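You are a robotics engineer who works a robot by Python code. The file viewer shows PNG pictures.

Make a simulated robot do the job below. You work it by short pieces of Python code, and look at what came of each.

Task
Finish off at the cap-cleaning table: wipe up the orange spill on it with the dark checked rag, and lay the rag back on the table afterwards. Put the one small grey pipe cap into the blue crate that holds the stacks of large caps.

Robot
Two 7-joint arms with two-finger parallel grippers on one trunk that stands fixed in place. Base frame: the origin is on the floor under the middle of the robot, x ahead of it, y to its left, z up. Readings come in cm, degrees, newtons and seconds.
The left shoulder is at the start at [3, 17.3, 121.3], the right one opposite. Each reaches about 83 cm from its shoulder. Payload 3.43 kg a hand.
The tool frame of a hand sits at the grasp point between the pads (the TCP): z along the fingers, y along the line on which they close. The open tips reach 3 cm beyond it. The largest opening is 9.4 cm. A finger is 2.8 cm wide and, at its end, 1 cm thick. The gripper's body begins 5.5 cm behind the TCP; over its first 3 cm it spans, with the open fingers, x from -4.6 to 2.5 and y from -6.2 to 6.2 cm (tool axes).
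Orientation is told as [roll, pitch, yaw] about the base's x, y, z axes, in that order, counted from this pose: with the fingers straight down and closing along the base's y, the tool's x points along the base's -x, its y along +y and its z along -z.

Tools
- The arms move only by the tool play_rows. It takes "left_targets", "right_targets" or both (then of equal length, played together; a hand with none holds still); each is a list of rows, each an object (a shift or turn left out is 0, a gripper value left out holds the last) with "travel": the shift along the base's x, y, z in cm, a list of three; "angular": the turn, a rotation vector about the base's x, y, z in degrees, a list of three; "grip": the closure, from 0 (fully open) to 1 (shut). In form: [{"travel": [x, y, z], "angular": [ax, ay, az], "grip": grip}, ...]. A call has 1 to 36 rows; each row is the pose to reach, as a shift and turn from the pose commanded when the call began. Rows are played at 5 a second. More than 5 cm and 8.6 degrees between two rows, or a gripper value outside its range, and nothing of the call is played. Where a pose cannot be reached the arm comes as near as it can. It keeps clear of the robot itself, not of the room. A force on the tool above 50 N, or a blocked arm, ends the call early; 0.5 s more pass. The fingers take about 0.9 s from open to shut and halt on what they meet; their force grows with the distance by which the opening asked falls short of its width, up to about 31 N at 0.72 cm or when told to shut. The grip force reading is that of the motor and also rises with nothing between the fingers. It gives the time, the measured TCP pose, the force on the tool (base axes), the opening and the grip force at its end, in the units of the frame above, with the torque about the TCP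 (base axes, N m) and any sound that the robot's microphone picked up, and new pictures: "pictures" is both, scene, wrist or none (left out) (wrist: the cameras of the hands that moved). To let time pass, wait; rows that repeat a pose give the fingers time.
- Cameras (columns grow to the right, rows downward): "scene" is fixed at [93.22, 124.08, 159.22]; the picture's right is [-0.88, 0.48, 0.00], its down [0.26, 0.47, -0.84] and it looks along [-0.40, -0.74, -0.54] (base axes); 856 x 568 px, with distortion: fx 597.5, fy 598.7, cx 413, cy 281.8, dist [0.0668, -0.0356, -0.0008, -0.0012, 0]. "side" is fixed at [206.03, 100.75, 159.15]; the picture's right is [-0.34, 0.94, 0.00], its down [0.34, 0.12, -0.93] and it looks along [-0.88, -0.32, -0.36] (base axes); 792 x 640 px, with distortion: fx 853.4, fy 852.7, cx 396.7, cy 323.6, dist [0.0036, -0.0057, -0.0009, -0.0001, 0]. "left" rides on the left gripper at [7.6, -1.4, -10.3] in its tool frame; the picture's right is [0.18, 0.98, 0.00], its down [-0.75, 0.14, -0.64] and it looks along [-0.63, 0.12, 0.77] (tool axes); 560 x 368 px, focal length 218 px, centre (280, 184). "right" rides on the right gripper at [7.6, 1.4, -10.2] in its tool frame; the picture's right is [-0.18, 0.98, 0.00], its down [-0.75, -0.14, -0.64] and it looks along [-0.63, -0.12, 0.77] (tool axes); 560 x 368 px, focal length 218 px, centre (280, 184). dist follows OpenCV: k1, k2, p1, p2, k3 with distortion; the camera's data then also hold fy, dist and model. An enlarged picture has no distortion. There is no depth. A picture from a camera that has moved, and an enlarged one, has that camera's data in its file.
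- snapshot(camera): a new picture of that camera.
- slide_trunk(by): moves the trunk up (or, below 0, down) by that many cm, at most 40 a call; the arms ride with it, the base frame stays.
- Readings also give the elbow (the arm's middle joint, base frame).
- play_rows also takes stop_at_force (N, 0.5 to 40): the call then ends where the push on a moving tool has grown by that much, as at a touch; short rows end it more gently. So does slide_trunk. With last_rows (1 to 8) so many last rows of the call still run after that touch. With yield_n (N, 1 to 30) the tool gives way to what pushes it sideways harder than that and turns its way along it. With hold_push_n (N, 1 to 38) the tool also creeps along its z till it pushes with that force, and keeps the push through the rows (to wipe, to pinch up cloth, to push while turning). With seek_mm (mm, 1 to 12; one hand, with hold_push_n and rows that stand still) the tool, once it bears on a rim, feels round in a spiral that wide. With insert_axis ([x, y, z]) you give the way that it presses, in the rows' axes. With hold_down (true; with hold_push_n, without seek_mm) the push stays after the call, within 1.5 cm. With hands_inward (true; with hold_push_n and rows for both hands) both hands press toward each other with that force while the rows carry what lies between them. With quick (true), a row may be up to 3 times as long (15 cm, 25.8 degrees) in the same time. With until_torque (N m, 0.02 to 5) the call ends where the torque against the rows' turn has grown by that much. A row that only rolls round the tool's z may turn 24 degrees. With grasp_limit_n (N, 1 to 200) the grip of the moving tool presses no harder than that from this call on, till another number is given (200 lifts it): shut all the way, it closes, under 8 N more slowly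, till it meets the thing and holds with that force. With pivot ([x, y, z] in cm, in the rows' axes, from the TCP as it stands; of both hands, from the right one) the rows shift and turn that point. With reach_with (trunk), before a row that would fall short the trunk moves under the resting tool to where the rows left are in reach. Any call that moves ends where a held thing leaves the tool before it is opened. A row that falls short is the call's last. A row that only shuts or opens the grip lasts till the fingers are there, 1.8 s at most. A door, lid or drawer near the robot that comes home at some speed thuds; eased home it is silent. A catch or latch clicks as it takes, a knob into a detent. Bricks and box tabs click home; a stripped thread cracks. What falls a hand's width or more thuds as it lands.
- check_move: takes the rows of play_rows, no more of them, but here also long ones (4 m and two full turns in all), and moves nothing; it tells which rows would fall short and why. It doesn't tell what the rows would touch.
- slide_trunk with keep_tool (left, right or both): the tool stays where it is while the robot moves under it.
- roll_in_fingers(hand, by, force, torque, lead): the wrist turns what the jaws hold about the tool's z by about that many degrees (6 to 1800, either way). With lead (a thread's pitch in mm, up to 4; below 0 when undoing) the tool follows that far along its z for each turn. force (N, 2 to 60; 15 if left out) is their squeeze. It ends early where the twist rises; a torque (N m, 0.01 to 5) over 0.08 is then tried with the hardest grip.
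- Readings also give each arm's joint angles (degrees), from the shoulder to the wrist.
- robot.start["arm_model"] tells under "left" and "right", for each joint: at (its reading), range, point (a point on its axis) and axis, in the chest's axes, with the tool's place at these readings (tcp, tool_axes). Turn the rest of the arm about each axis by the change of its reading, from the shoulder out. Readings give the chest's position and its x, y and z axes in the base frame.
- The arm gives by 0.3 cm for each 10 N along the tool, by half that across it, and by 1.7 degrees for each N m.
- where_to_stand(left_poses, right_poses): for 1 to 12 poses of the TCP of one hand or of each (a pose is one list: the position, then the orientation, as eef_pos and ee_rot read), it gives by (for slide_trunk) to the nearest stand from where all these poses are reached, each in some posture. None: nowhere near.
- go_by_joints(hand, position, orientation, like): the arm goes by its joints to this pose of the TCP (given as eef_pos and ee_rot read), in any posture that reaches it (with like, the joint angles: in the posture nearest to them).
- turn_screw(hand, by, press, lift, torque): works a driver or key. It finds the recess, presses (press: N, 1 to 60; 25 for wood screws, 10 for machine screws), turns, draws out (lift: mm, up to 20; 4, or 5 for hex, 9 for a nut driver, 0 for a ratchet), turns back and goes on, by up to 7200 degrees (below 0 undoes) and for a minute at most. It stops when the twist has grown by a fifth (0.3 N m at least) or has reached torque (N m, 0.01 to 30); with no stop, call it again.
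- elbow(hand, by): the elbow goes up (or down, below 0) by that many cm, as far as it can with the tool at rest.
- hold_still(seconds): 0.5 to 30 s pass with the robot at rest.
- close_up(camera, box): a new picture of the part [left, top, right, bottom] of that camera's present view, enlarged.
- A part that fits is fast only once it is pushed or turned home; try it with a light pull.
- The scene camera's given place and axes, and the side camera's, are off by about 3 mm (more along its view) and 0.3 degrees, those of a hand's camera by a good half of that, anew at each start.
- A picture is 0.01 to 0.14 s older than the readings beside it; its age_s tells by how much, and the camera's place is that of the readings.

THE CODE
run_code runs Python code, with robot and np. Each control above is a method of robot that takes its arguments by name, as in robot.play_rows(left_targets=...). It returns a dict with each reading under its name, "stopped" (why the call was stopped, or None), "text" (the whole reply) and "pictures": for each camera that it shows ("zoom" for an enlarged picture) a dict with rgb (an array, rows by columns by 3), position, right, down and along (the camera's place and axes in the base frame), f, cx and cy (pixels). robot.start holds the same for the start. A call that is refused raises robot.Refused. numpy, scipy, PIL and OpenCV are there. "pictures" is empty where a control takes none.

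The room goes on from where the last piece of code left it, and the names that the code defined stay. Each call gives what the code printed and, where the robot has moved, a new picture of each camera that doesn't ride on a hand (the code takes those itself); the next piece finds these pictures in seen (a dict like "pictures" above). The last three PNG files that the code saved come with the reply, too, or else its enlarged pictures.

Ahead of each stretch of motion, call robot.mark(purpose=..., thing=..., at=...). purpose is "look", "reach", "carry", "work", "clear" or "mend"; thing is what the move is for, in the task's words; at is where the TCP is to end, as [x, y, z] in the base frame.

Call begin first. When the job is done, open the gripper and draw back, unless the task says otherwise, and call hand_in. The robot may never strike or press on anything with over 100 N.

Request:
begin()

```text
The code runs in /workdir/runs/start0.
t: 0.0
left_eef_pos: [37.85, 41.32, 120.63]
left_ee_rot: [0.1, -0.1, 0.0]
left_force: [-0.9, 1.1, -0.2]
left_ft_torque: [-0.01, 0.0, -0.01]
left_opening: 9.4
left_grasp_force: 0.0
left_joint angles: [22.6, 9.0, -2.0, 96.2, -19.5, 67.3, -18.1]
left_elbow: [11.19, 31.44, 149.52]
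right_eef_pos: [36.05, 4.84, 130.93]
right_ee_rot: [0.0, 0.0, 0.0]
right_force: [0.3, 0.2, -0.2]
right_ft_torque: [-0.02, 0.03, 0.0]
right_opening: 9.42
right_grasp_force: 0.0
right_joint angles: [-45.6, 23.9, -3.2, 87.1, -13.4, 83.0, 45.8]
right_elbow: [14.67, -16.0, 151.39]
trunk travel left (down, up): [-33.0, 8.0]
chest position: [0.01, 0.01, 121.38]
chest axes: [[1.0, 0.0, 0.0], [0.0, 1.0, 0.0], [0.0, 0.0, 1.0]]
at 0 s; pictures: scene, side
```

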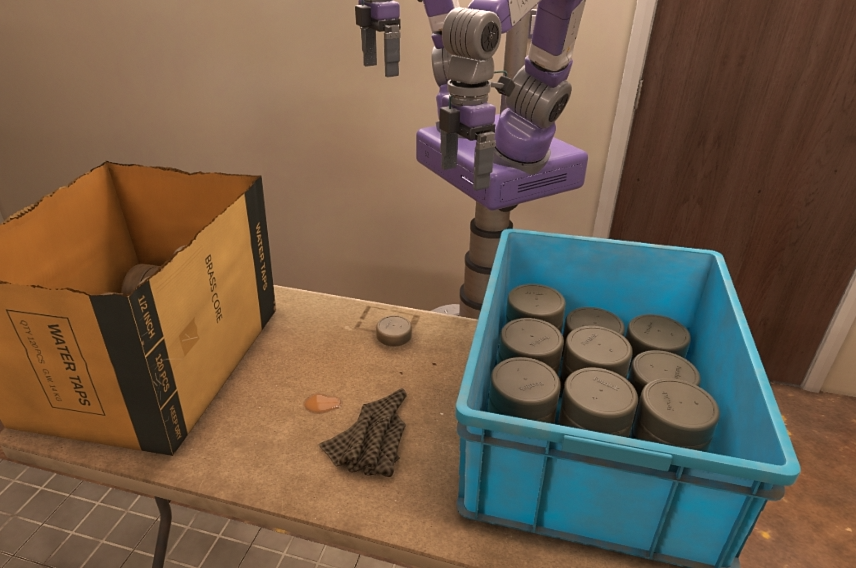

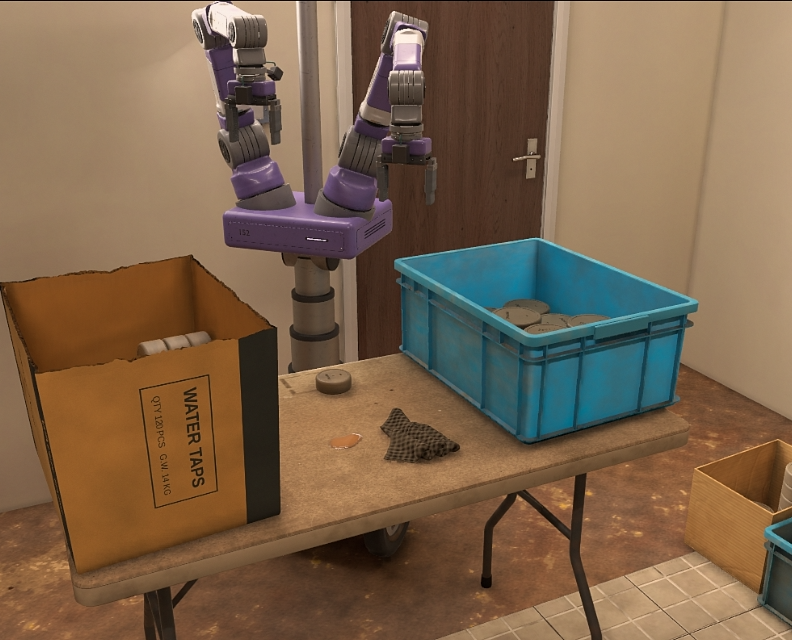

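```python
from PIL import Image
import cv2
print(robot.start.keys())
for k,v in robot.start['pictures'].items():
    print(k,{a:(b if a!='rgb' else b.shape) for a,b in v.items()})
z1=robot.close_up(camera='scene',box=[280,290,460,490])
z2=robot.close_up(camera='side',box=[280,350,480,490])
z3=robot.close_up(camera='scene',box=[440,210,810,500])
for i,z in enumerate([z1,z2,z3]):
    p=z['pictures']['zoom'];print({a:(b if a!='rgb' else b.shape) for a,b in p.items()})
    Image.fromarray(p['rgb']).save(f'z{i}.png')
print(robot.start['arm_model'])
```

```text
dict_keys(['stopped', 'text', 't', 'left_eef_pos', 'left_ee_rot', 'left_force', 'left_ft_torque', 'left_opening', 'left_grasp_force', 'left_joint angles', 'left_elbow', 'right_eef_pos', 'right_ee_rot', 'right_force', 'right_ft_torque', 'right_opening', 'right_grasp_force', 'right_joint angles', 'right_elbow', 'trunk travel left (down, up)', 'chest position', 'chest axes', 'pictures', 'arm_model'])
scene {'position': array([ 93.22, 124.08, 159.22]), 'right': array([-0.8781,  0.4786,  0.    ]), 'down': array([ 0.2576,  0.4727, -0.8427]), 'along': array([-0.4033, -0.74  , -0.5384]), 'f': 597.5, 'cx': 413.0, 'cy': 281.8, 'fy': 598.7, 'dist': array([ 0.0668, -0.0356, -0.0008, -0.0012,  0.    ]), 'model': 'radial', 'age_s': 0.084, 'rgb': (568, 856, 3)}
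right {'position': array([ 28.52,   6.22, 141.38]), 'right': array([ 1.838e-01,  9.829e-01, -4.000e-04]), 'down': array([ 0.7534, -0.1406,  0.6424]), 'along': array([ 0.6314, -0.1184, -0.7664]), 'f': 217.5, 'cx': 280.0, 'cy': 184.0, 'age_s': 0.095, 'rgb': (368, 560, 3)}
left {'position': array([ 30.23,  40.07, 130.9 ]), 'right': array([-0.1832,  0.983 ,  0.001 ]), 'down': array([0.7533, 0.1398, 0.6427]), 'along': array([ 0.6317,  0.1184, -0.7661]), 'f': 217.5, 'cx': 280.0, 'cy': 184.0, 'age_s': 0.087, 'rgb': (368, 560, 3)}
side {'position': array([206.03, 100.75, 159.15]), 'right': array([-0.3411,  0.94  ,  0.    ]), 'down': array([ 0.3409,  0.1237, -0.9319]), 'along': array([-0.876 , -0.3179, -0.3627]), 'f': 853.4, 'cx': 396.7, 'cy': 323.6, 'fy': 852.7, 'dist': array([ 0.0036, -0.0057, -0.0009, -0.0001,  0.    ]), 'model': 'radial', 'age_s': 0.085, 'rgb': (640, 792, 3)}
{'position': array([ 93.22, 124.08, 159.22]), 'right': array([-0.8781,  0.4786,  0.    ]), 'down': array([ 0.2576,  0.4727, -0.8427]), 'along': array([-0.4033, -0.74  , -0.5384]), 'f': 1713.4, 'cx': 550.5, 'cy': -23.5, 'age_s': 0.084, 'rgb': (569, 856, 3)}
{'position': array([206.03, 100.75, 159.15]), 'right': array([-0.3411,  0.94  ,  0.    ]), 'down': array([ 0.3409,  0.1237, -0.9319]), 'along': array([-0.876 , -0.3179, -0.3627]), 'f': 3378.8, 'cx': 461.9, 'cy': -62.9, 'age_s': 0.085, 'rgb': (639, 792, 3)}
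{'position': array([ 93.22, 124.08, 159.22]), 'right': array([-0.8781,  0.4786,  0.    ]), 'down': array([ 0.2576,  0.4727, -0.8427]), 'along': array([-0.4033, -0.74  , -0.5384]), 'f': 1180.5, 'cx': 16.7, 'cy': 141.2, 'age_s': 0.084, 'rgb': (569, 856, 3)}
{'left': {'at': [22.57, 9.05, -1.98, 96.22, -19.47, 67.33, -18.11], 'range': [[-129.0, 129.0], [-84.0, 118.0], [-147.0, 147.0], [2.0, 147.0], [-164.0, 164.0], [-115.0, 115.0], [-172.0, 172.0]], 'point': [[3.0, 11.92, -14.85], [3.0, 17.34, 0.0], [4.4, 21.17, 8.77], [10.87, 31.27, 28.22], [20.08, 35.52, 27.64], [37.83, 41.33, 19.85], [37.83, 41.34, 12.85]], 'axis': [[0.0, 0.3429, 0.9394], [-0.3838, 0.8674, -0.3166], [-0.1452, -0.3953, -0.907], [-0.4151, 0.8565, -0.3069], [-0.8771, -0.2871, 0.3851], [-0.3108, 0.9505, 0.0008], [-0.0001, -0.0009, 1.0]], 'slides': [False, False, False, False, False, False, False], 'tcp': [37.83, 41.35, -0.65], 'tool_axes': [[-1.0, 0.0001, -0.0001], [0.0001, 1.0, 0.0009], [0.0001, 0.0009, -1.0]]}, 'right': {'at': [-45.62, 23.91, -3.17, 87.09, -13.43, 83.05, 45.84], 'range': [[-129.0, 129.0], [-84.0, 118.0], [-147.0, 147.0], [2.0, 147.0], [-164.0, 164.0], [-115.0, 115.0], [-172.0, 172.0]], 'point': [[3.0, -11.92, -14.85], [3.0, -17.34, 0.0], [5.74, -17.74, 9.27], [14.55, -16.14, 30.29], [22.01, -9.63, 32.56], [36.01, 4.78, 30.11], [36.01, 4.78, 23.11]], 'axis': [[0.0, 0.3429, -0.9394], [-0.7147, 0.657, 0.2398], [0.2835, -0.0413, 0.9581], [-0.6783, 0.6976, 0.2308], [0.6914, 0.7122, -0.1209], [-0.7175, 0.6966, 0.0002], [-0.0001, 0.0002, -1.0]], 'slides': [False, False, False, False, False, False, False], 'tcp': [36.01, 4.79, 9.61], 'tool_axes': [[-1.0, -0.0002, 0.0001], [-0.0002, 1.0, 0.0002], [-0.0001, 0.0002, -1.0]]}}
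at 0 s; pictures: z0.png, z1.png, z2.png
```

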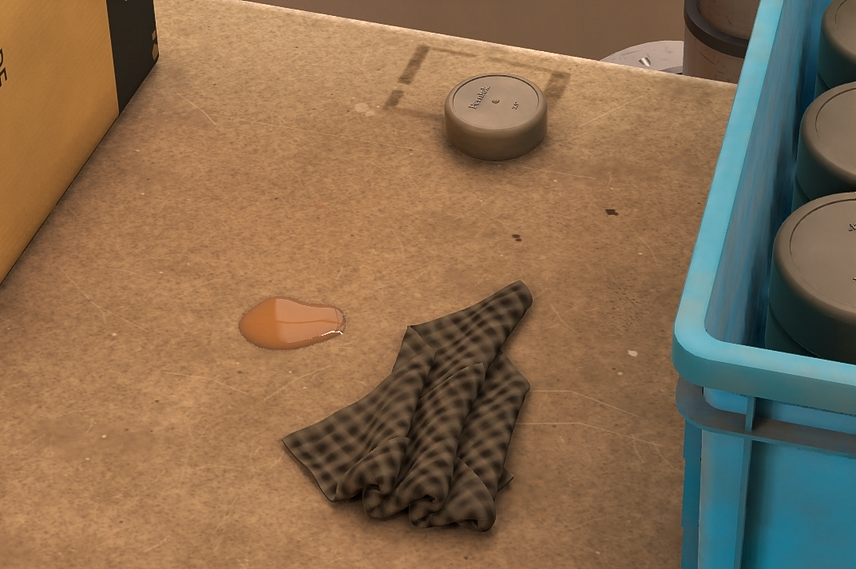

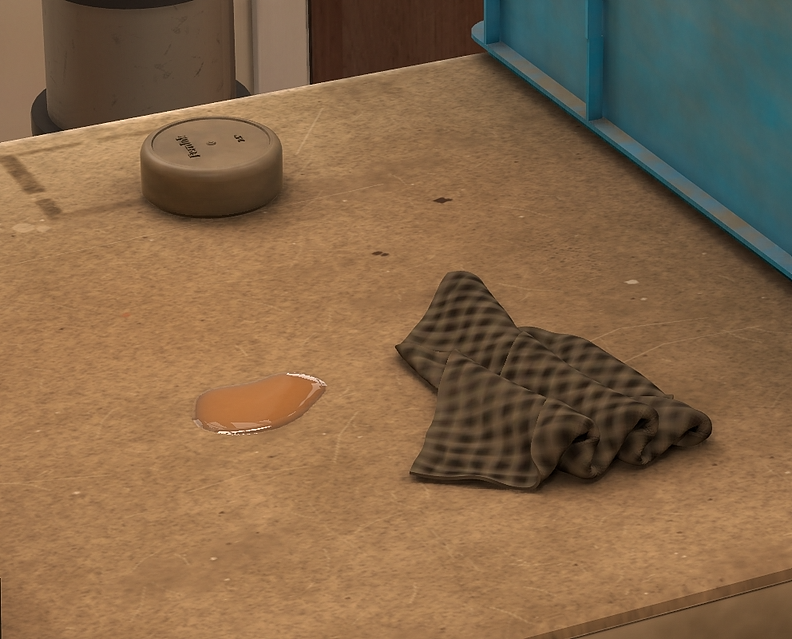

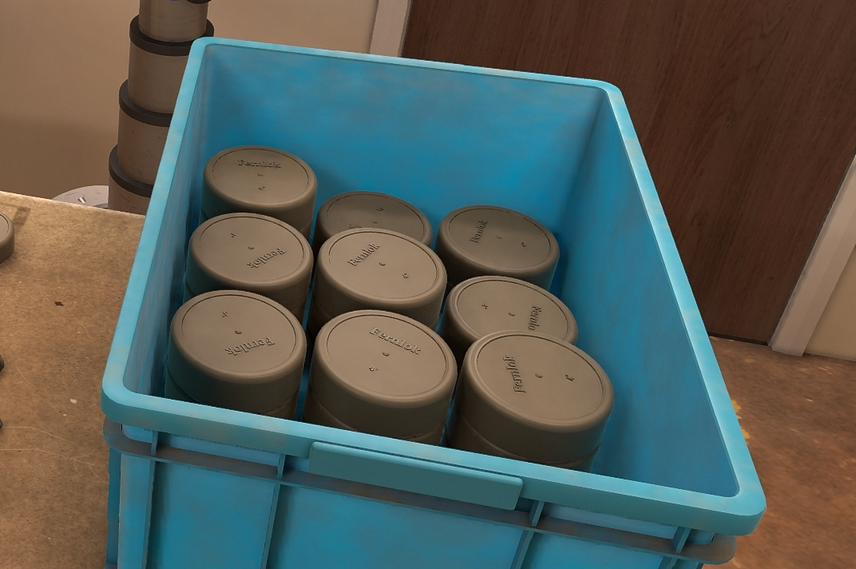

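```python
def ray(p,uv):
    u,v=uv
    fy=p.get('fy',p['f'])
    if 'dist' in p:
        K=np.array([[p['f'],0,p['cx']],[0,fy,p['cy']],[0,0,1]])
        x,y=cv2.undistortPoints(np.array([[[u,v]]],float),K,np.array(p['dist']))[0,0]
    else:
        x=(u-p['cx'])/p['f'];y=(v-p['cy'])/fy
    d=x*np.array(p['right'])+y*np.array(p['down'])+np.array(p['along'])
    return np.array(p['position'],float),d/np.linalg.norm(d)
def tri(*obs):
    A=np.zeros((3,3));b=np.zeros(3);R=[]
    for p,uv in obs:
        o,d=ray(p,uv);M=np.eye(3)-np.outer(d,d);A+=M;b+=M@o;R.append((o,M))
    X=np.linalg.solve(A,b)
    return X.round(2),[round(float(np.linalg.norm(M@(X-o))),2) for o,M in R]
def onz(p,uv,z):
    o,d=ray(p,uv);return (o+d*(z-o[2])/d[2]).round(2)
def proj(p,X):
    d=np.array(X,float)-p['position'];x=d@p['right']/(d@p['along']);y=d@p['down']/(d@p['along'])
    if 'dist' in p:
        k1,k2,p1,p2,k3=p['dist'];r=x*x+y*y;g=1+k1*r+k2*r*r+k3*r**3
        x,y=x*g+2*p1*x*y+p2*(r+2*x*x),y*g+p1*(r+2*y*y)+2*p2*x*y
    return np.array([p['cx']+p['f']*x,p['cy']+p.get('fy',p['f'])*y]).round(1)
A=z1['pictures']['zoom'];B=z2['pictures']['zoom'];C=z3['pictures']['zoom']
S0=robot.start['pictures']['scene'];D0=robot.start['pictures']['side']
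for n,a,b in [('cap top',(496,101),(211,143)),('spot1',(611,212),(442,200)),('spot2',(517,237),(380,254)),('white',(632,353),(631,282)),
 ('rag corner L',(282,439),(411,475)),('rag c2',(409,326),(396,346)),('rag tip',(524,283),(458,272)),('rag c3',(333,500),(537,488)),('spill',(292,322),(260,403))]:
    print(n,tri((A,a),(B,b)))
for n,a,b in [('crate near-right',(508,230),(397,261)),('crate near-left',(720,253),(540,239)),('far-left',(797,470),(697,302)),('far right',(458,410),(530,338)),('box',(262,177),(192,256)),('box2',(130,296),(277,327))]:
    print(n,tri((S0,a),(D0,b)))
for k in ['left','right']:
    Image.fromarray(robot.start['pictures'][k]['rgb']).resize((1120,736),Image.LANCZOS).save(k+'.png')
z4=robot.close_up(camera='side',box=[385,225,710,450]);E=z4['pictures']['zoom'];Image.fromarray(E['rgb']).save('e.png')
```

```text
cap top (array([45.09, 26.88, 78.03]), [0.27, 0.27])
spot1 (array([42.14, 39.91, 75.19]), [0.26, 0.26])
spot2 (array([49.59, 38.98, 75.12]), [0.27, 0.27])
white (array([48.2 , 53.11, 75.14]), [0.23, 0.23])
rag corner L (array([71.85, 49.23, 75.4 ]), [0.29, 0.29])
rag c2 (array([60.66, 44.21, 75.86]), [0.22, 0.22])
rag tip (array([51.87, 44.42, 76.02]), [0.26, 0.26])
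rag c3 (array([70.87, 55.34, 75.38]), [0.32, 0.32])
spill (array([67.33, 39.35, 75.12]), [0.27, 0.27])
crate near-right (array([20.35, 33.29, 98.82]), [0.35, 0.35])
crate near-left (array([-9.88, 62.05, 99.15]), [0.41, 0.41])
far-left (array([ 27.2 , 102.22,  98.93]), [0.29, 0.29])
far right (array([58.5 , 73.63, 98.83]), [0.19, 0.19])
box (array([ 64.53,   5.38, 109.59]), [0.23, 0.23])
box2 (array([ 94.36,  40.01, 109.78]), [0.14, 0.14])
at 0 s; pictures: left.png, right.png, e.png
```

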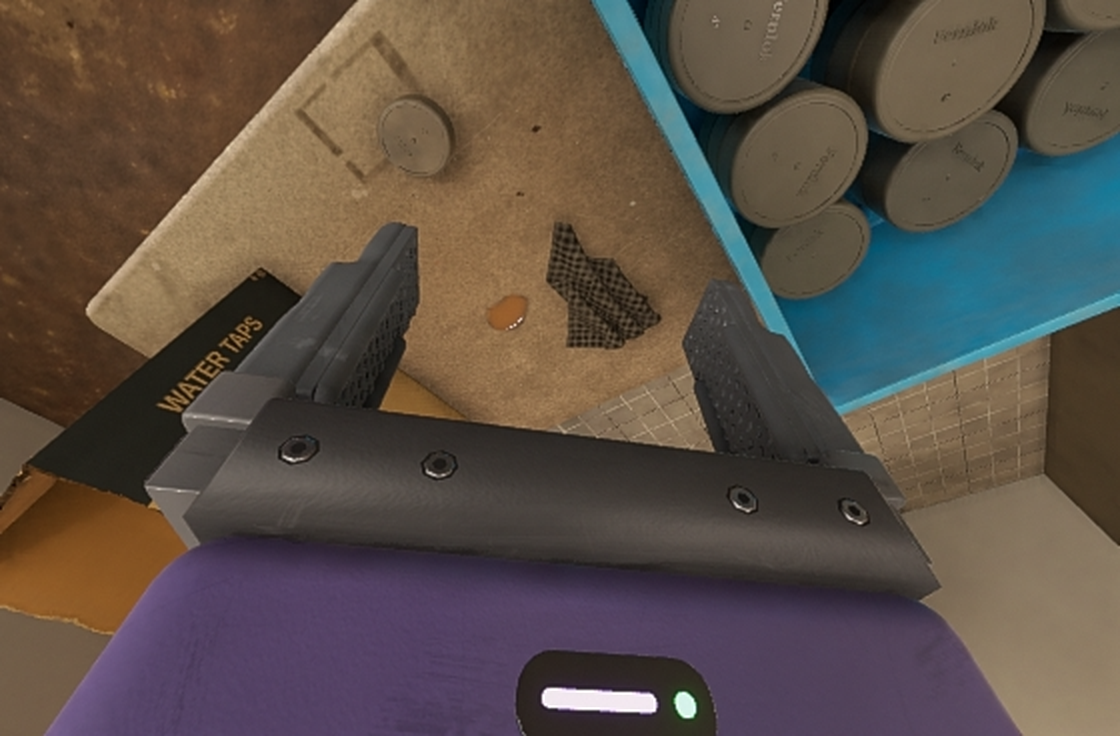

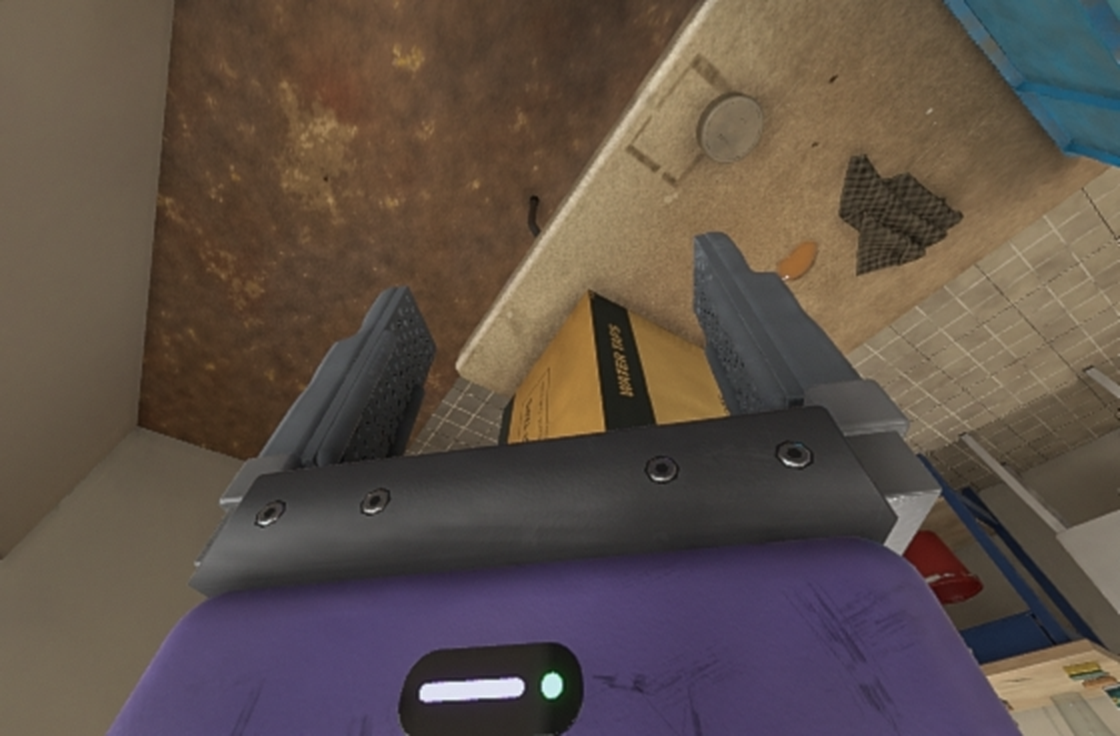

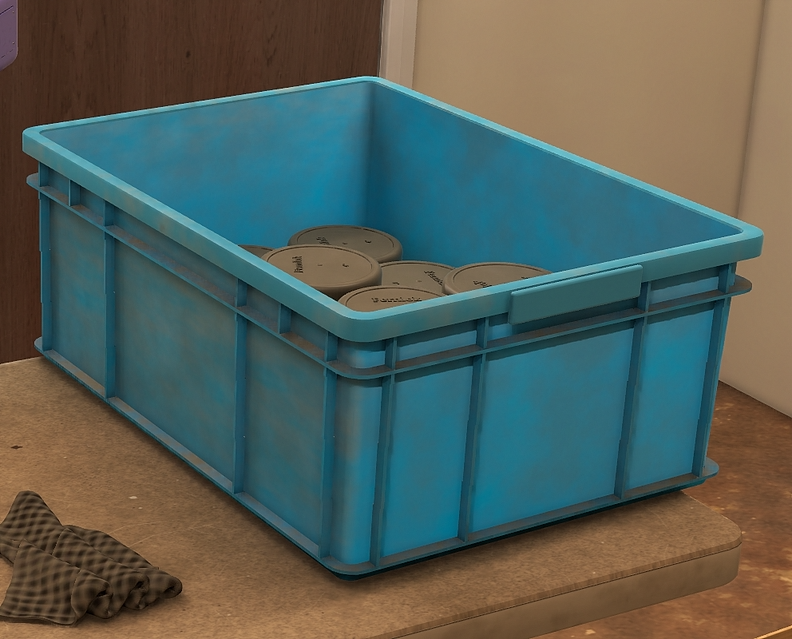

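```python
L0=robot.start['pictures']['left'];R0=robot.start['pictures']['right']
def ortho(p,x0,x1,y0,y1,z,s=20,grid=5):
    # rows: x increasing upward ; cols: y decreasing rightward
    xs=np.arange(x1,x0,-1/s);ys=np.arange(y1,y0,-1/s)
    X,Y=np.meshgrid(xs,ys,indexing='ij')
    P=np.stack([X,Y,np.full_like(X,z)],-1)-p['position']
    w=P@p['along'];x=P@p['right']/w;y=P@p['down']/w
    if 'dist' in p:
        k1,k2,p1,p2,k3=p['dist'];r=x*x+y*y;g=1+k1*r+k2*r*r+k3*r**3
        x,y=x*g+2*p1*x*y+p2*(r+2*x*x),y*g+p1*(r+2*y*y)+2*p2*x*y
    im=cv2.remap(p['rgb'],(p['cx']+p['f']*x).astype('f4'),(p['cy']+p.get('fy',p['f'])*y).astype('f4'),cv2.INTER_CUBIC)
    im=np.ascontiguousarray(im)
    if grid:
        for gx in range(int(np.ceil(x0/grid)*grid),int(x1)+1,grid):
            r=int((x1-gx)*s);cv2.line(im,(0,r),(12,r),(255,255,255),1);cv2.putText(im,str(gx),(14,r+4),0,.4,(255,255,255),1)
            for gy in range(int(np.ceil(y0/grid)*grid),int(y1)+1,grid):
                cv2.circle(im,(int((y1-gy)*s),r),1,(255,255,255),-1)
        for gy in range(int(np.ceil(y0/grid)*grid),int(y1)+1,grid):
            c=int((y1-gy)*s);cv2.putText(im,str(gy),(c-8,12),0,.4,(255,255,255),1)
    return im
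za=robot.close_up(camera='scene',box=[290,375,430,485])['pictures']['zoom']
zb=robot.close_up(camera='side',box=[322,390,468,480])['pictures']['zoom']
zl=robot.close_up(camera='left',box=[235,100,345,185])['pictures']['zoom']
Image.fromarray(np.hstack([ortho(za,48,78,32,66,75.5),ortho(zl,48,78,32,66,75.5)])).save('o.png')
Image.fromarray(np.vstack([za['rgb'][:,:792],zb['rgb']])).save('zz.png')
zl2=robot.close_up(camera='left',box=[290,0,560,210])['pictures']['zoom'];Image.fromarray(zl2['rgb']).save('zl2.png')
```

```text
at 0 s; pictures: o.png, zz.png, zl2.png
```

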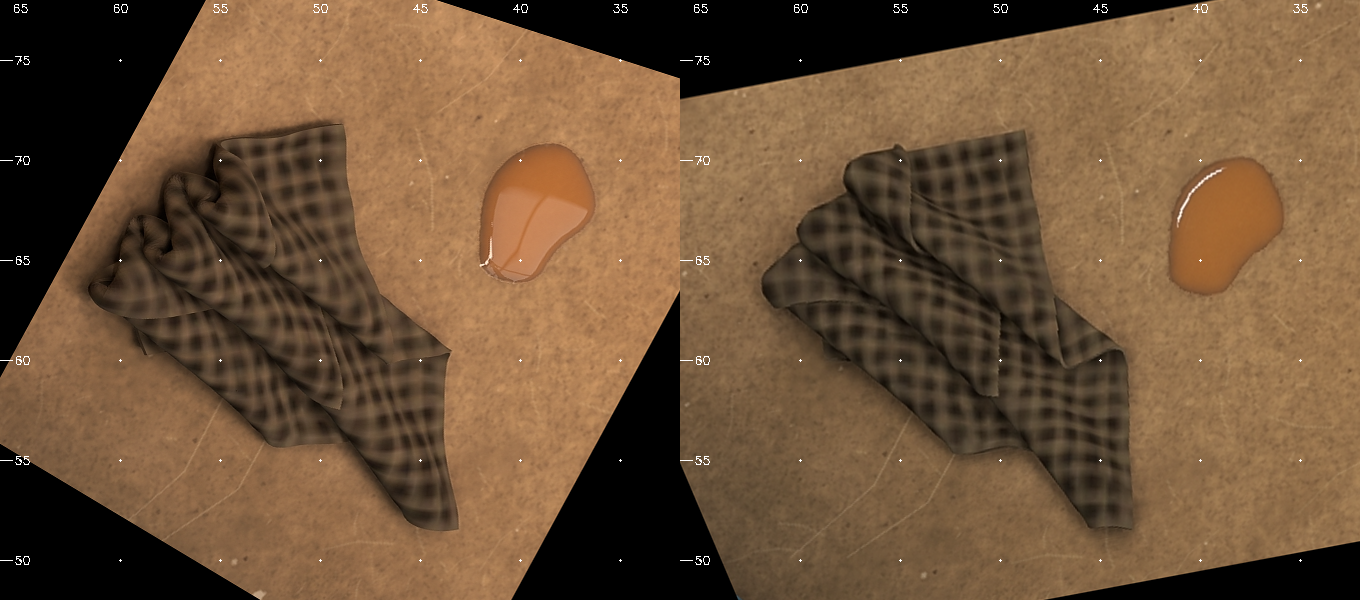

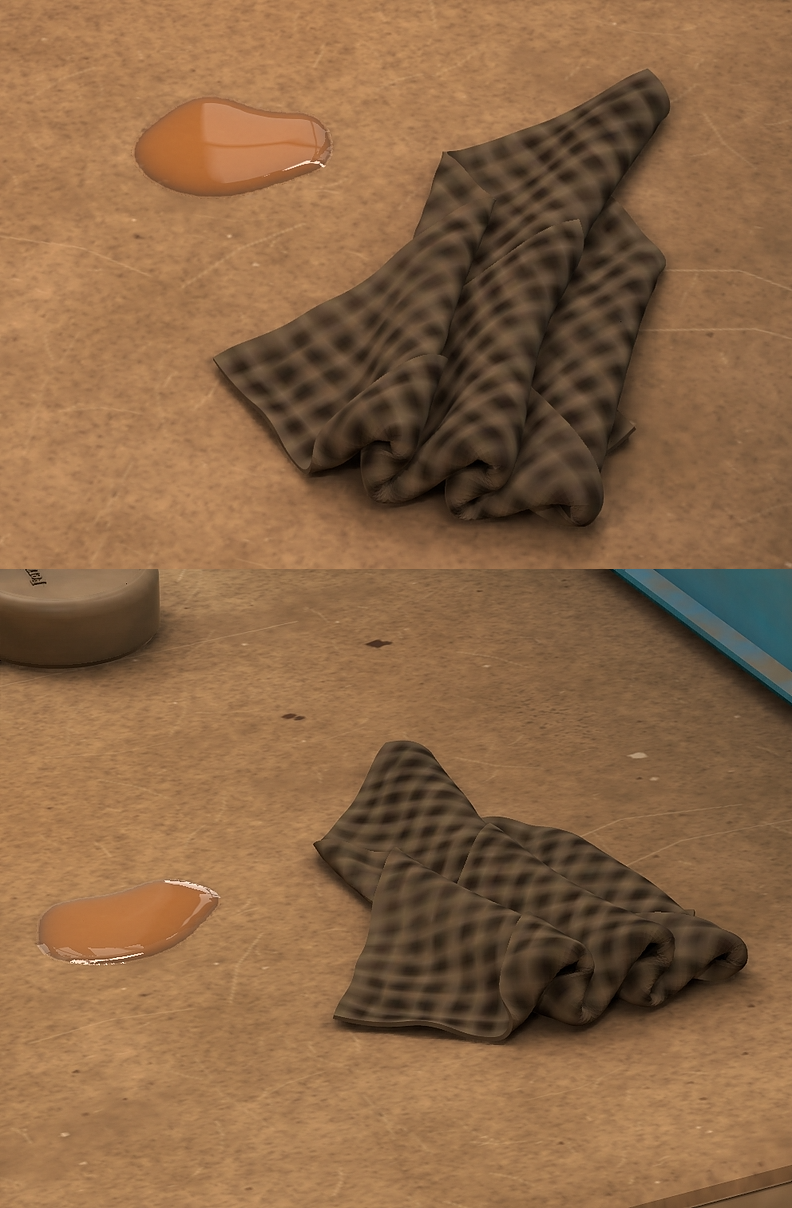

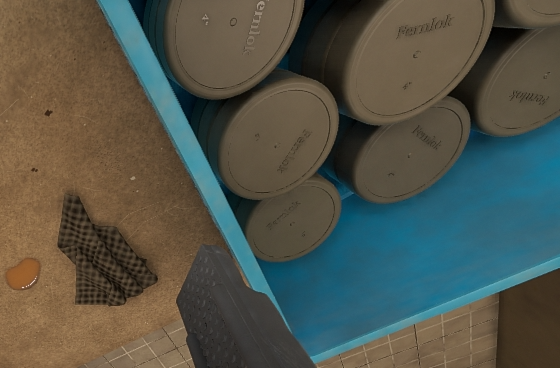

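```python
for n,a,b in [('r2c1',(251,248),(233,22)),('r3c1',(238,332),(278,146)),('r3c2',(386,354),(416,55))]:
    print(n,tri((C,a),(zl2,b)))
for n,a,b in [('r2c2',(383,263),(319,265)),('r1c3',(499,238),(344,239))]:
    print(n,tri((C,a),(E,b)))
print('rag ridge',tri((za,(582,219)),(zb,(487,821-569))),tri((za,(493,198)),(zb,(390,850-569))),tri((za,(444,357)),(zb,(520,914-569))))
# cap size
for uv in [(444,118),(547,118)]: print(onz(A,uv,76.5))
for uv in [(141,175),(284,172)]: print(onz(B,uv,76.5))
zc=robot.close_up(camera='left',box=[170,35,290,114])['pictures']['zoom']
zr=robot.close_up(camera='right',box=[325,20,445,99])['pictures']['zoom']
Image.fromarray(np.hstack([zc['rgb'],zr['rgb']])).save('c.png')
Image.fromarray(np.hstack([ortho(C,-15,65,28,108,93,s=9,grid=10),ortho(L0,-15,65,28,108,93,s=9,grid=10)])).save('o.png')
print(robot.where_to_stand(left_poses=[[63,53,78,0,0,42],[70,35,78,0,0,42],[45,27,78,0,0,42],[25,65,95,0,0,42]])['text'])
```

```text
r2c1 (array([28.97, 54.46, 88.12]), [0.13, 0.13])
r3c1 (array([37.69, 63.74, 88.22]), [0.15, 0.15])
r3c2 (array([28.09, 72.12, 88.17]), [0.11, 0.11])
r2c2 (array([19.83, 62.87, 88.31]), [0.26, 0.26])
r1c3 (array([ 2.22, 61.97, 84.61]), [0.01, 0.01])
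rag ridge (array([57.93, 50.21, 76.49]), [0.16, 0.16]) (array([60.04, 47.04, 75.75]), [0.18, 0.18]) (array([65.19, 54.03, 76.91]), [0.07, 0.07])
[48.67 24.66 76.5 ]
[41.49 28.58 76.5 ]
[47.88 23.86 76.5 ]
[44.72 31.38 76.5 ]
by: None
at 0 s; pictures: scene, side, c.png, o.png
```

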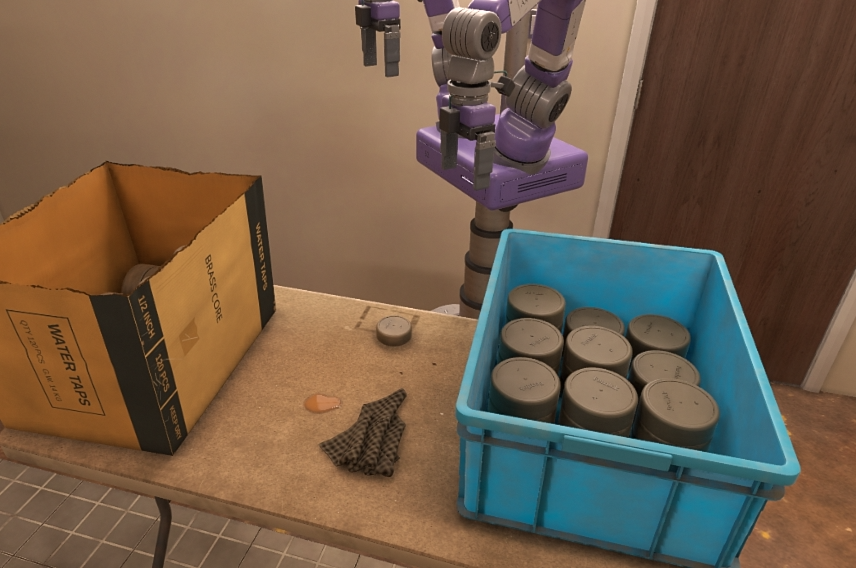

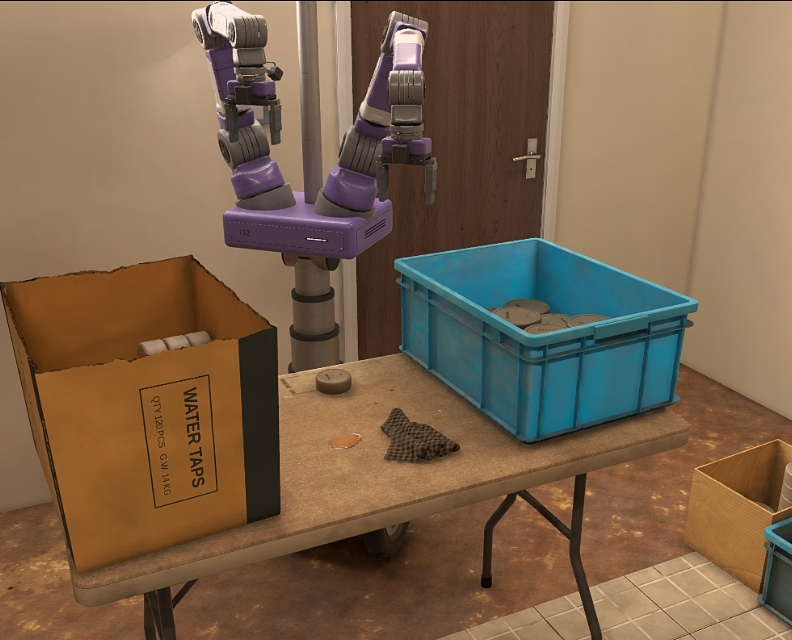

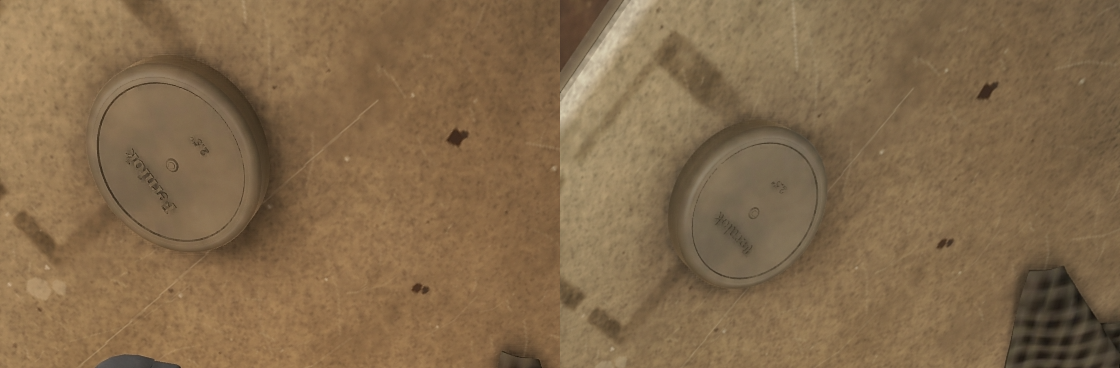

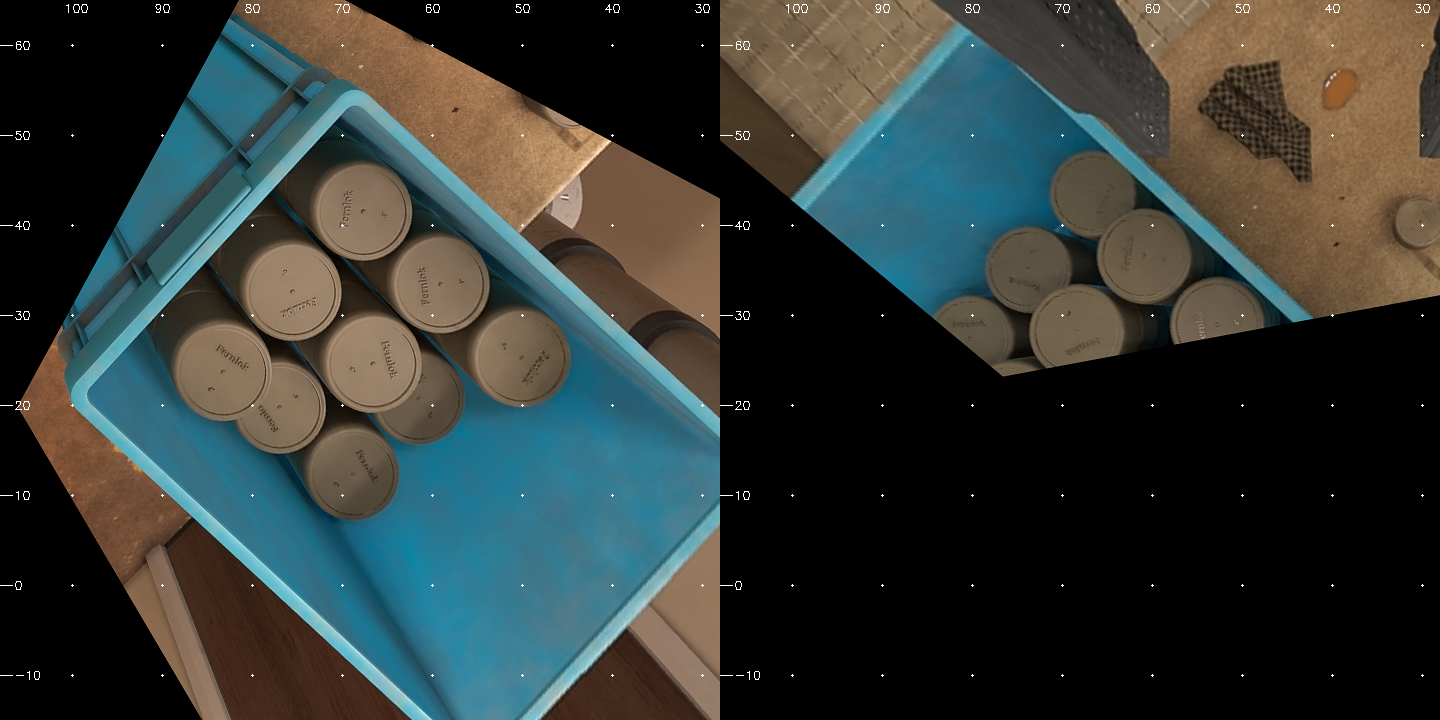

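```python
from scipy.spatial.transform import Rotation as Rot, Slerp
print('cap',tri((A,(496,101)),(B,(211,143)),(zc,(172,165)),(zr,(754-560,213))), tri((zc,(172,165)),(zr,(754-560,213))))
print('spot1',tri((A,(611,212)),(B,(442,200)),(zc,(457,137)),(zr,(987-560,91))))
print('chest',tri((S0,(499,182)),(D0,(356,227))),tri((S0,(586,153)),(D0,(392,203))),tri((S0,(497,208)),(D0,(355,257))))
Rb=np.diag([-1.,1,-1])
def Rm(rpy): return Rot.from_euler('xyz',rpy,degrees=True)
def axes(rpy): return Rm(rpy).as_matrix()@Rb
print(axes([0,-35,45]).round(2))
for tilt in (25,30,35,40):
  for yaw in (30,45):
    P=[[62.5,52.5,78.2],[72,37,78.2],[71,42,78.2],[66,34,78.2]]
    z=axes([0,-tilt,yaw])[:,2]
    print(tilt,yaw,robot.where_to_stand(left_poses=[p+[0,-tilt,yaw] for p in P])['text'],[[round(np.linalg.norm(np.array(p)-20.5*z-[3,17.3,h]),1) for p in P] for h in (110,)])
```

```text
cap (array([44.91, 26.4 , 77.76]), [0.17, 0.51, 0.23, 0.51]) (array([45.11, 26.2 , 77.41]), [0.31, 0.31])
spot1 (array([41.88, 39.49, 74.85]), [0.2, 0.45, 0.25, 0.46])
chest (array([ 14.01,  20.25, 104.12]), [0.06, 0.06]) (array([-12.34,  19.85, 105.21]), [0.78, 0.78]) (array([13.05, 19.23, 96.38]), [0.41, 0.41])
[[-0.58 -0.71  0.41]
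 [-0.58  0.71  0.41]
 [-0.57  0.   -0.82]]
25 30 by: None [[np.float64(61.9), np.float64(64.8), np.float64(65.2), np.float64(58.4)]]
25 45 by: None [[np.float64(62.2), np.float64(65.7), np.float64(65.9), np.float64(59.3)]]
30 30 by: None [[np.float64(60.5), np.float64(63.4), np.float64(63.8), np.float64(57.1)]]
30 45 by: None [[np.float64(60.9), np.float64(64.5), np.float64(64.8), np.float64(58.3)]]
35 30 by: None [[np.float64(59.3), np.float64(62.3), np.float64(62.6), np.float64(56.0)]]
35 45 by: None [[np.float64(59.7), np.float64(63.5), np.float64(63.7), np.float64(57.3)]]
40 30 by: None [[np.float64(58.2), np.float64(61.2), np.float64(61.6), np.float64(55.0)]]
40 45 by: None [[np.float64(58.7), np.float64(62.7), np.float64(62.8), np.float64(56.5)]]
at 0 s; pictures: scene, side
```

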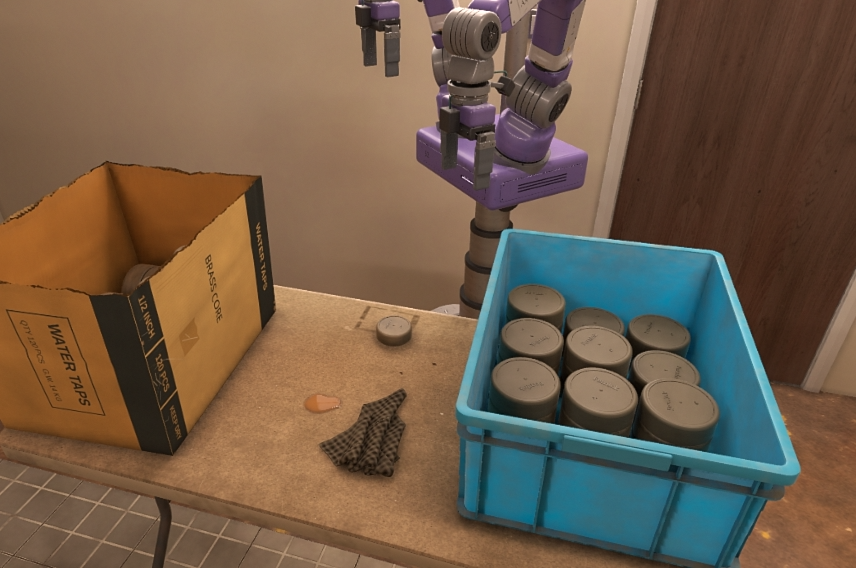

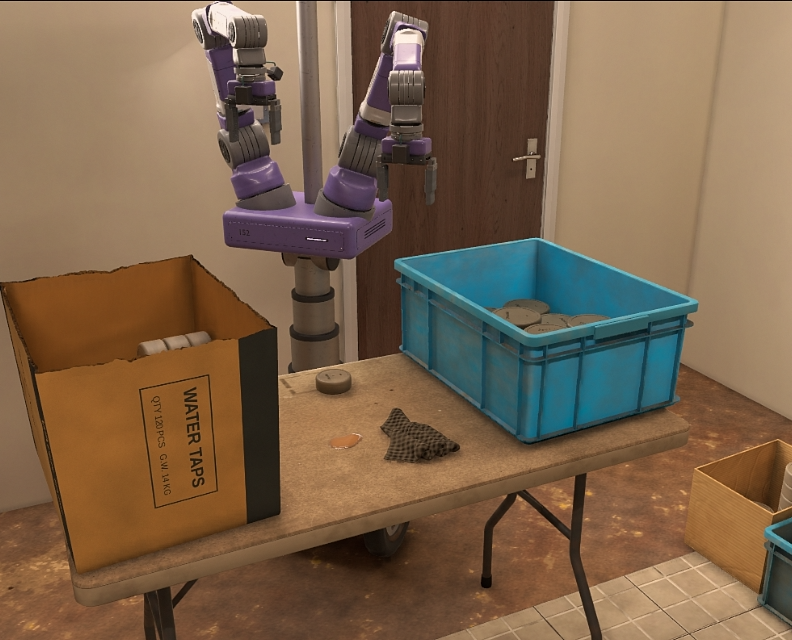

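```python
for p,yaw in [([62,52,78.2],42),([67,39,78.2],25),([70.5,38,78.2],25),([72,38,78.2],20)]:
  for tilt in (20,25,30,35,40,45,50):
    z=axes([0,-tilt,yaw])[:,2]
    r=robot.where_to_stand(left_poses=[p+[0,-tilt,yaw]])
    by=r.get('by')
    w=np.array(p)-20.5*z
    print(p,yaw,tilt,r['text'],'horiz',np.linalg.norm(w[:2]-[3,17.3]).round(1), None if by is None or isinstance(by,str) else np.linalg.norm(w-[3,17.3,121.3+by]).round(1))
```

```text
[62, 52, 78.2] 42 20 by: None horiz 61.6 None
[62, 52, 78.2] 42 25 by: None horiz 60.0 None
[62, 52, 78.2] 42 30 by: -20.0 horiz 58.4 58.7
[62, 52, 78.2] 42 35 by: -20.0 horiz 57.0 57.3
[62, 52, 78.2] 42 40 by: -20.0 horiz 55.6 56.1
[62, 52, 78.2] 42 45 by: -30.0 horiz 54.3 54.3
[62, 52, 78.2] 42 50 by: -30.0 horiz 53.2 53.2
[67, 39, 78.2] 25 20 by: None horiz 60.6 None
[67, 39, 78.2] 25 25 by: -20.0 horiz 59.0 59.1
[67, 39, 78.2] 25 30 by: -20.0 horiz 57.4 57.6
[67, 39, 78.2] 25 35 by: -20.0 horiz 55.9 56.3
[67, 39, 78.2] 25 40 by: -20.0 horiz 54.5 55.0
[67, 39, 78.2] 25 45 by: -30.0 horiz 53.2 53.2
[67, 39, 78.2] 25 50 by: -30.0 horiz 52.0 52.0
[70.5, 38, 78.2] 25 20 by: None horiz 63.7 None
[70.5, 38, 78.2] 25 25 by: None horiz 62.0 None
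[70.5, 38, 78.2] 25 30 by: None horiz 60.5 None
[70.5, 38, 78.2] 25 35 by: -30.0 horiz 59.0 59.1
[70.5, 38, 78.2] 25 40 by: -20.0 horiz 57.6 58.1
[70.5, 38, 78.2] 25 45 by: -30.0 horiz 56.3 56.3
[70.5, 38, 78.2] 25 50 by: -30.0 horiz 55.1 55.1
[72, 38, 78.2] 20 20 by: None horiz 65.0 None
[72, 38, 78.2] 20 25 by: None horiz 63.4 None
[72, 38, 78.2] 20 30 by: None horiz 61.8 None
[72, 38, 78.2] 20 35 by: None horiz 60.3 None
[72, 38, 78.2] 20 40 by: -30.0 horiz 58.9 58.9
[72, 38, 78.2] 20 45 by: -30.0 horiz 57.6 57.6
[72, 38, 78.2] 20 50 by: -30.0 horiz 56.4 56.4
at 0 s; pictures: scene, side
```

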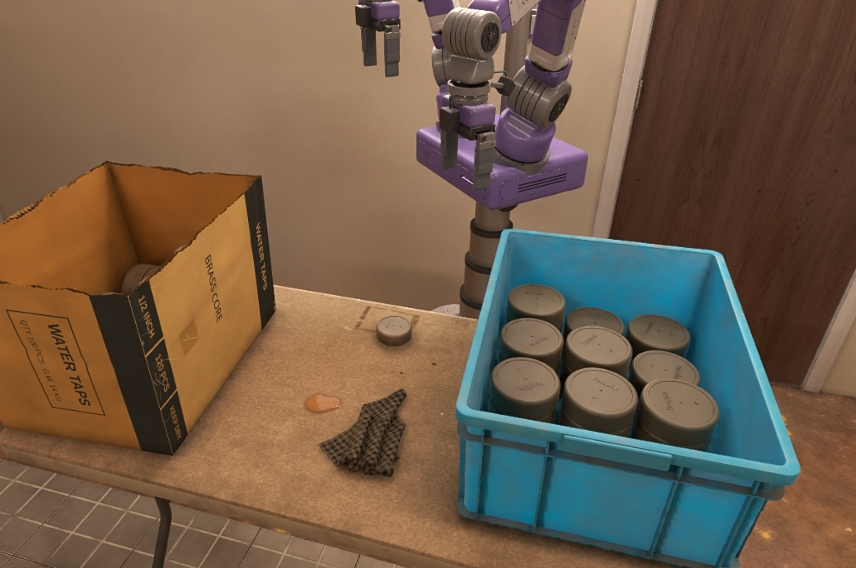

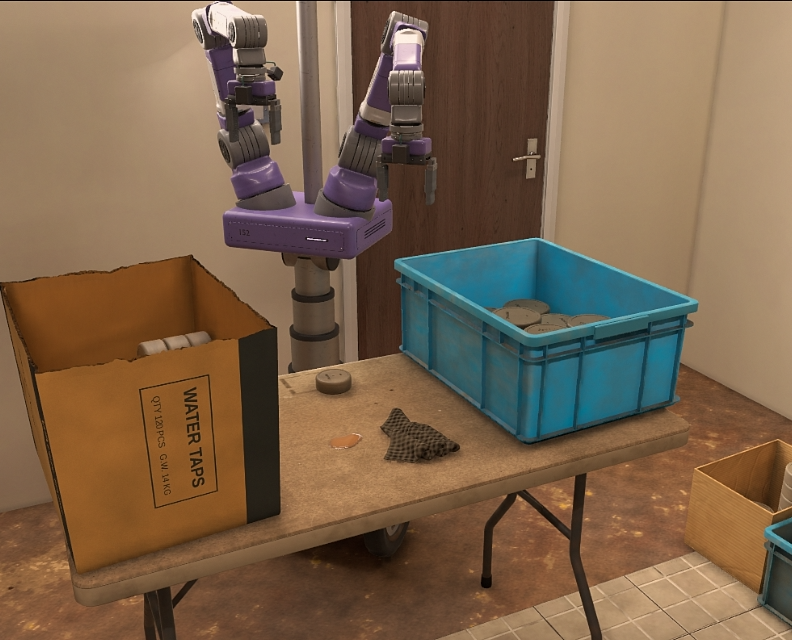

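```python
h1=robot.close_up(camera='scene',box=[400,0,610,215])['pictures']['zoom']
h2=robot.close_up(camera='side',box=[185,0,330,160])['pictures']['zoom']
h3=robot.close_up(camera='side',box=[300,0,470,230])['pictures']['zoom']
for i,h in enumerate((h1,h2,h3)):
    Image.fromarray(h['rgb']).save(f'h{i}.png');print(h['f'])
print(proj(h1,L0['position']),proj(h2,R0['position']),proj(h1,robot.start['left_eef_pos']),proj(h3,robot.start['left_eef_pos']))
for s in (-1,1):
    X=np.array(robot.start['left_eef_pos'])+[0,s*5.2,-3];print(proj(h1,X),proj(h3,X))
```

```text
1608.3
3417.4
2375.7
[418.3 244.8] [448.9 303. ] [320.9 424.9] [448.3 519.7]
[277.5 442. ] [384.5 553.3]
[363.1 496.4] [513.  563.9]
at 0 s; pictures: h0.png, h1.png, h2.png
```

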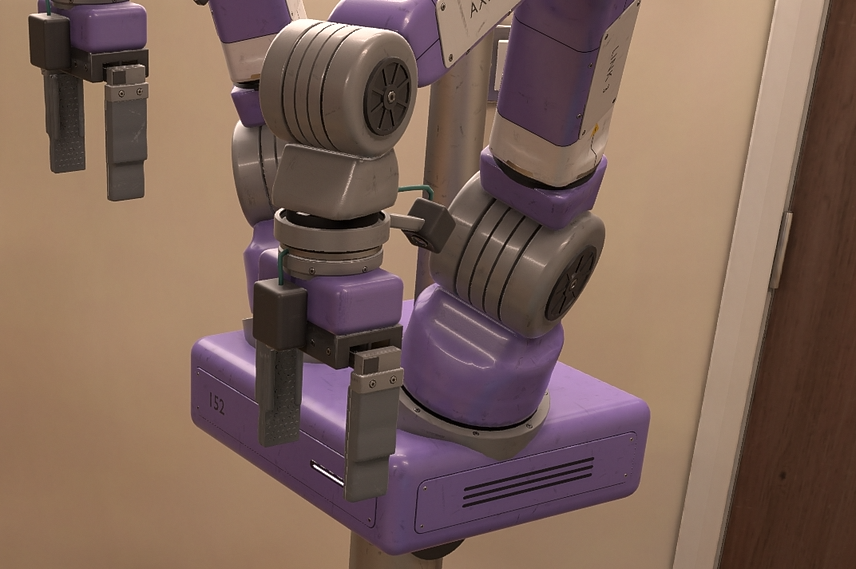

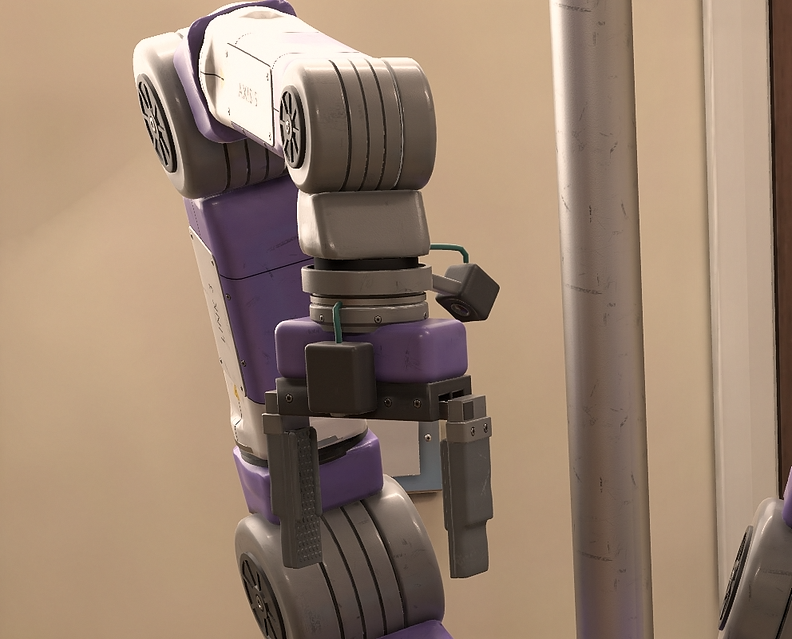

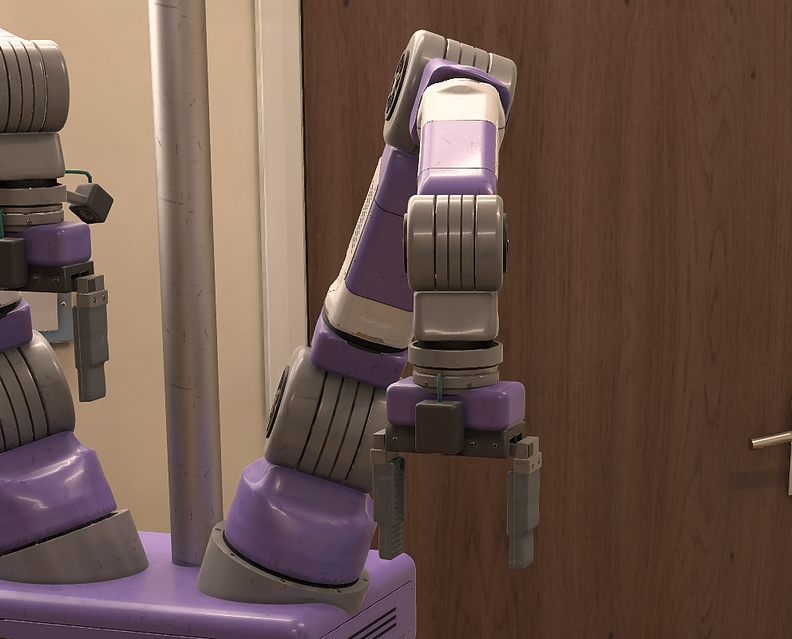

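```python
from scipy.interpolate import PchipInterpolator, CubicSpline
last=robot.start
def upd(r,show=True):
    global last
    last=r
    if show: print({k:r.get(k) for k in ['stopped','t','left_eef_pos','left_ee_rot','left_force','left_opening','left_grasp_force','left_elbow','left_joint angles','chest position']})
    return r
def mkrows(pts,rpy=None,grip=None,n=None,step=3.0,g0=None,rspan=(0,1)):
    p0=np.array(last['left_eef_pos'],float);r0=Rm(last['left_ee_rot'])
    P=np.vstack([p0]+[np.array(p,float) for p in pts])
    d=np.r_[0,np.cumsum(np.maximum(np.linalg.norm(np.diff(P,axis=0),axis=1),1e-3))]
    f=PchipInterpolator(d/d[-1],P)
    rv=np.zeros(3) if rpy is None else (Rm(rpy)*r0.inv()).as_rotvec(degrees=True)
    if n is None: n=int(max(3,np.ceil(1.5*d[-1]/step),np.ceil(1.5*np.linalg.norm(rv)/7/(rspan[1]-rspan[0]))))
    rows=[]
    for i in range(1,n+1):
        t=i/n;s=3*t*t-2*t**3;sr=np.clip((s-rspan[0])/(rspan[1]-rspan[0]),0,1)
        row={'travel':(f(s)-p0).round(3).tolist(),'angular':(rv*sr).round(3).tolist()}
        if grip is not None: row['grip']=float(grip if g0 is None else g0+(grip-g0)*s)
        rows.append(row)
    return rows
CR=np.array([[20.6,32.3,99],[59.5,73.6,99],[27.2,103.2,99],[-10.9,62,99]])
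RIM=np.vstack([np.linspace(CR[i],CR[(i+1)%4],60) for i in range(4)])
def clear(r,dz=0):
    sh=np.array(r['chest position'])+[3,17.3,0];el=np.array(r['left_elbow']);t=np.array(r['left_eef_pos']);w=t-20.5*axes(r['left_ee_rot'])[:,2]
    out=[]
    for a,b in ((sh,el),(el,w),(w,t)):
        Q=np.linspace(a,b,30)+[0,0,dz];out.append(round(float(np.linalg.norm(Q[:,None]-RIM[None],axis=2).min()),1))
    return out,'wrist dist',round(float(np.linalg.norm(w-sh)),1)
rows=mkrows([[60.3,49.8,105]],[0,-40,45],grip=0.24,g0=0)
c=robot.check_move(left_targets=rows);print(len(rows),c['text'])
```

```text
15 every row is in reach
at 0 s; pictures: scene, side
```

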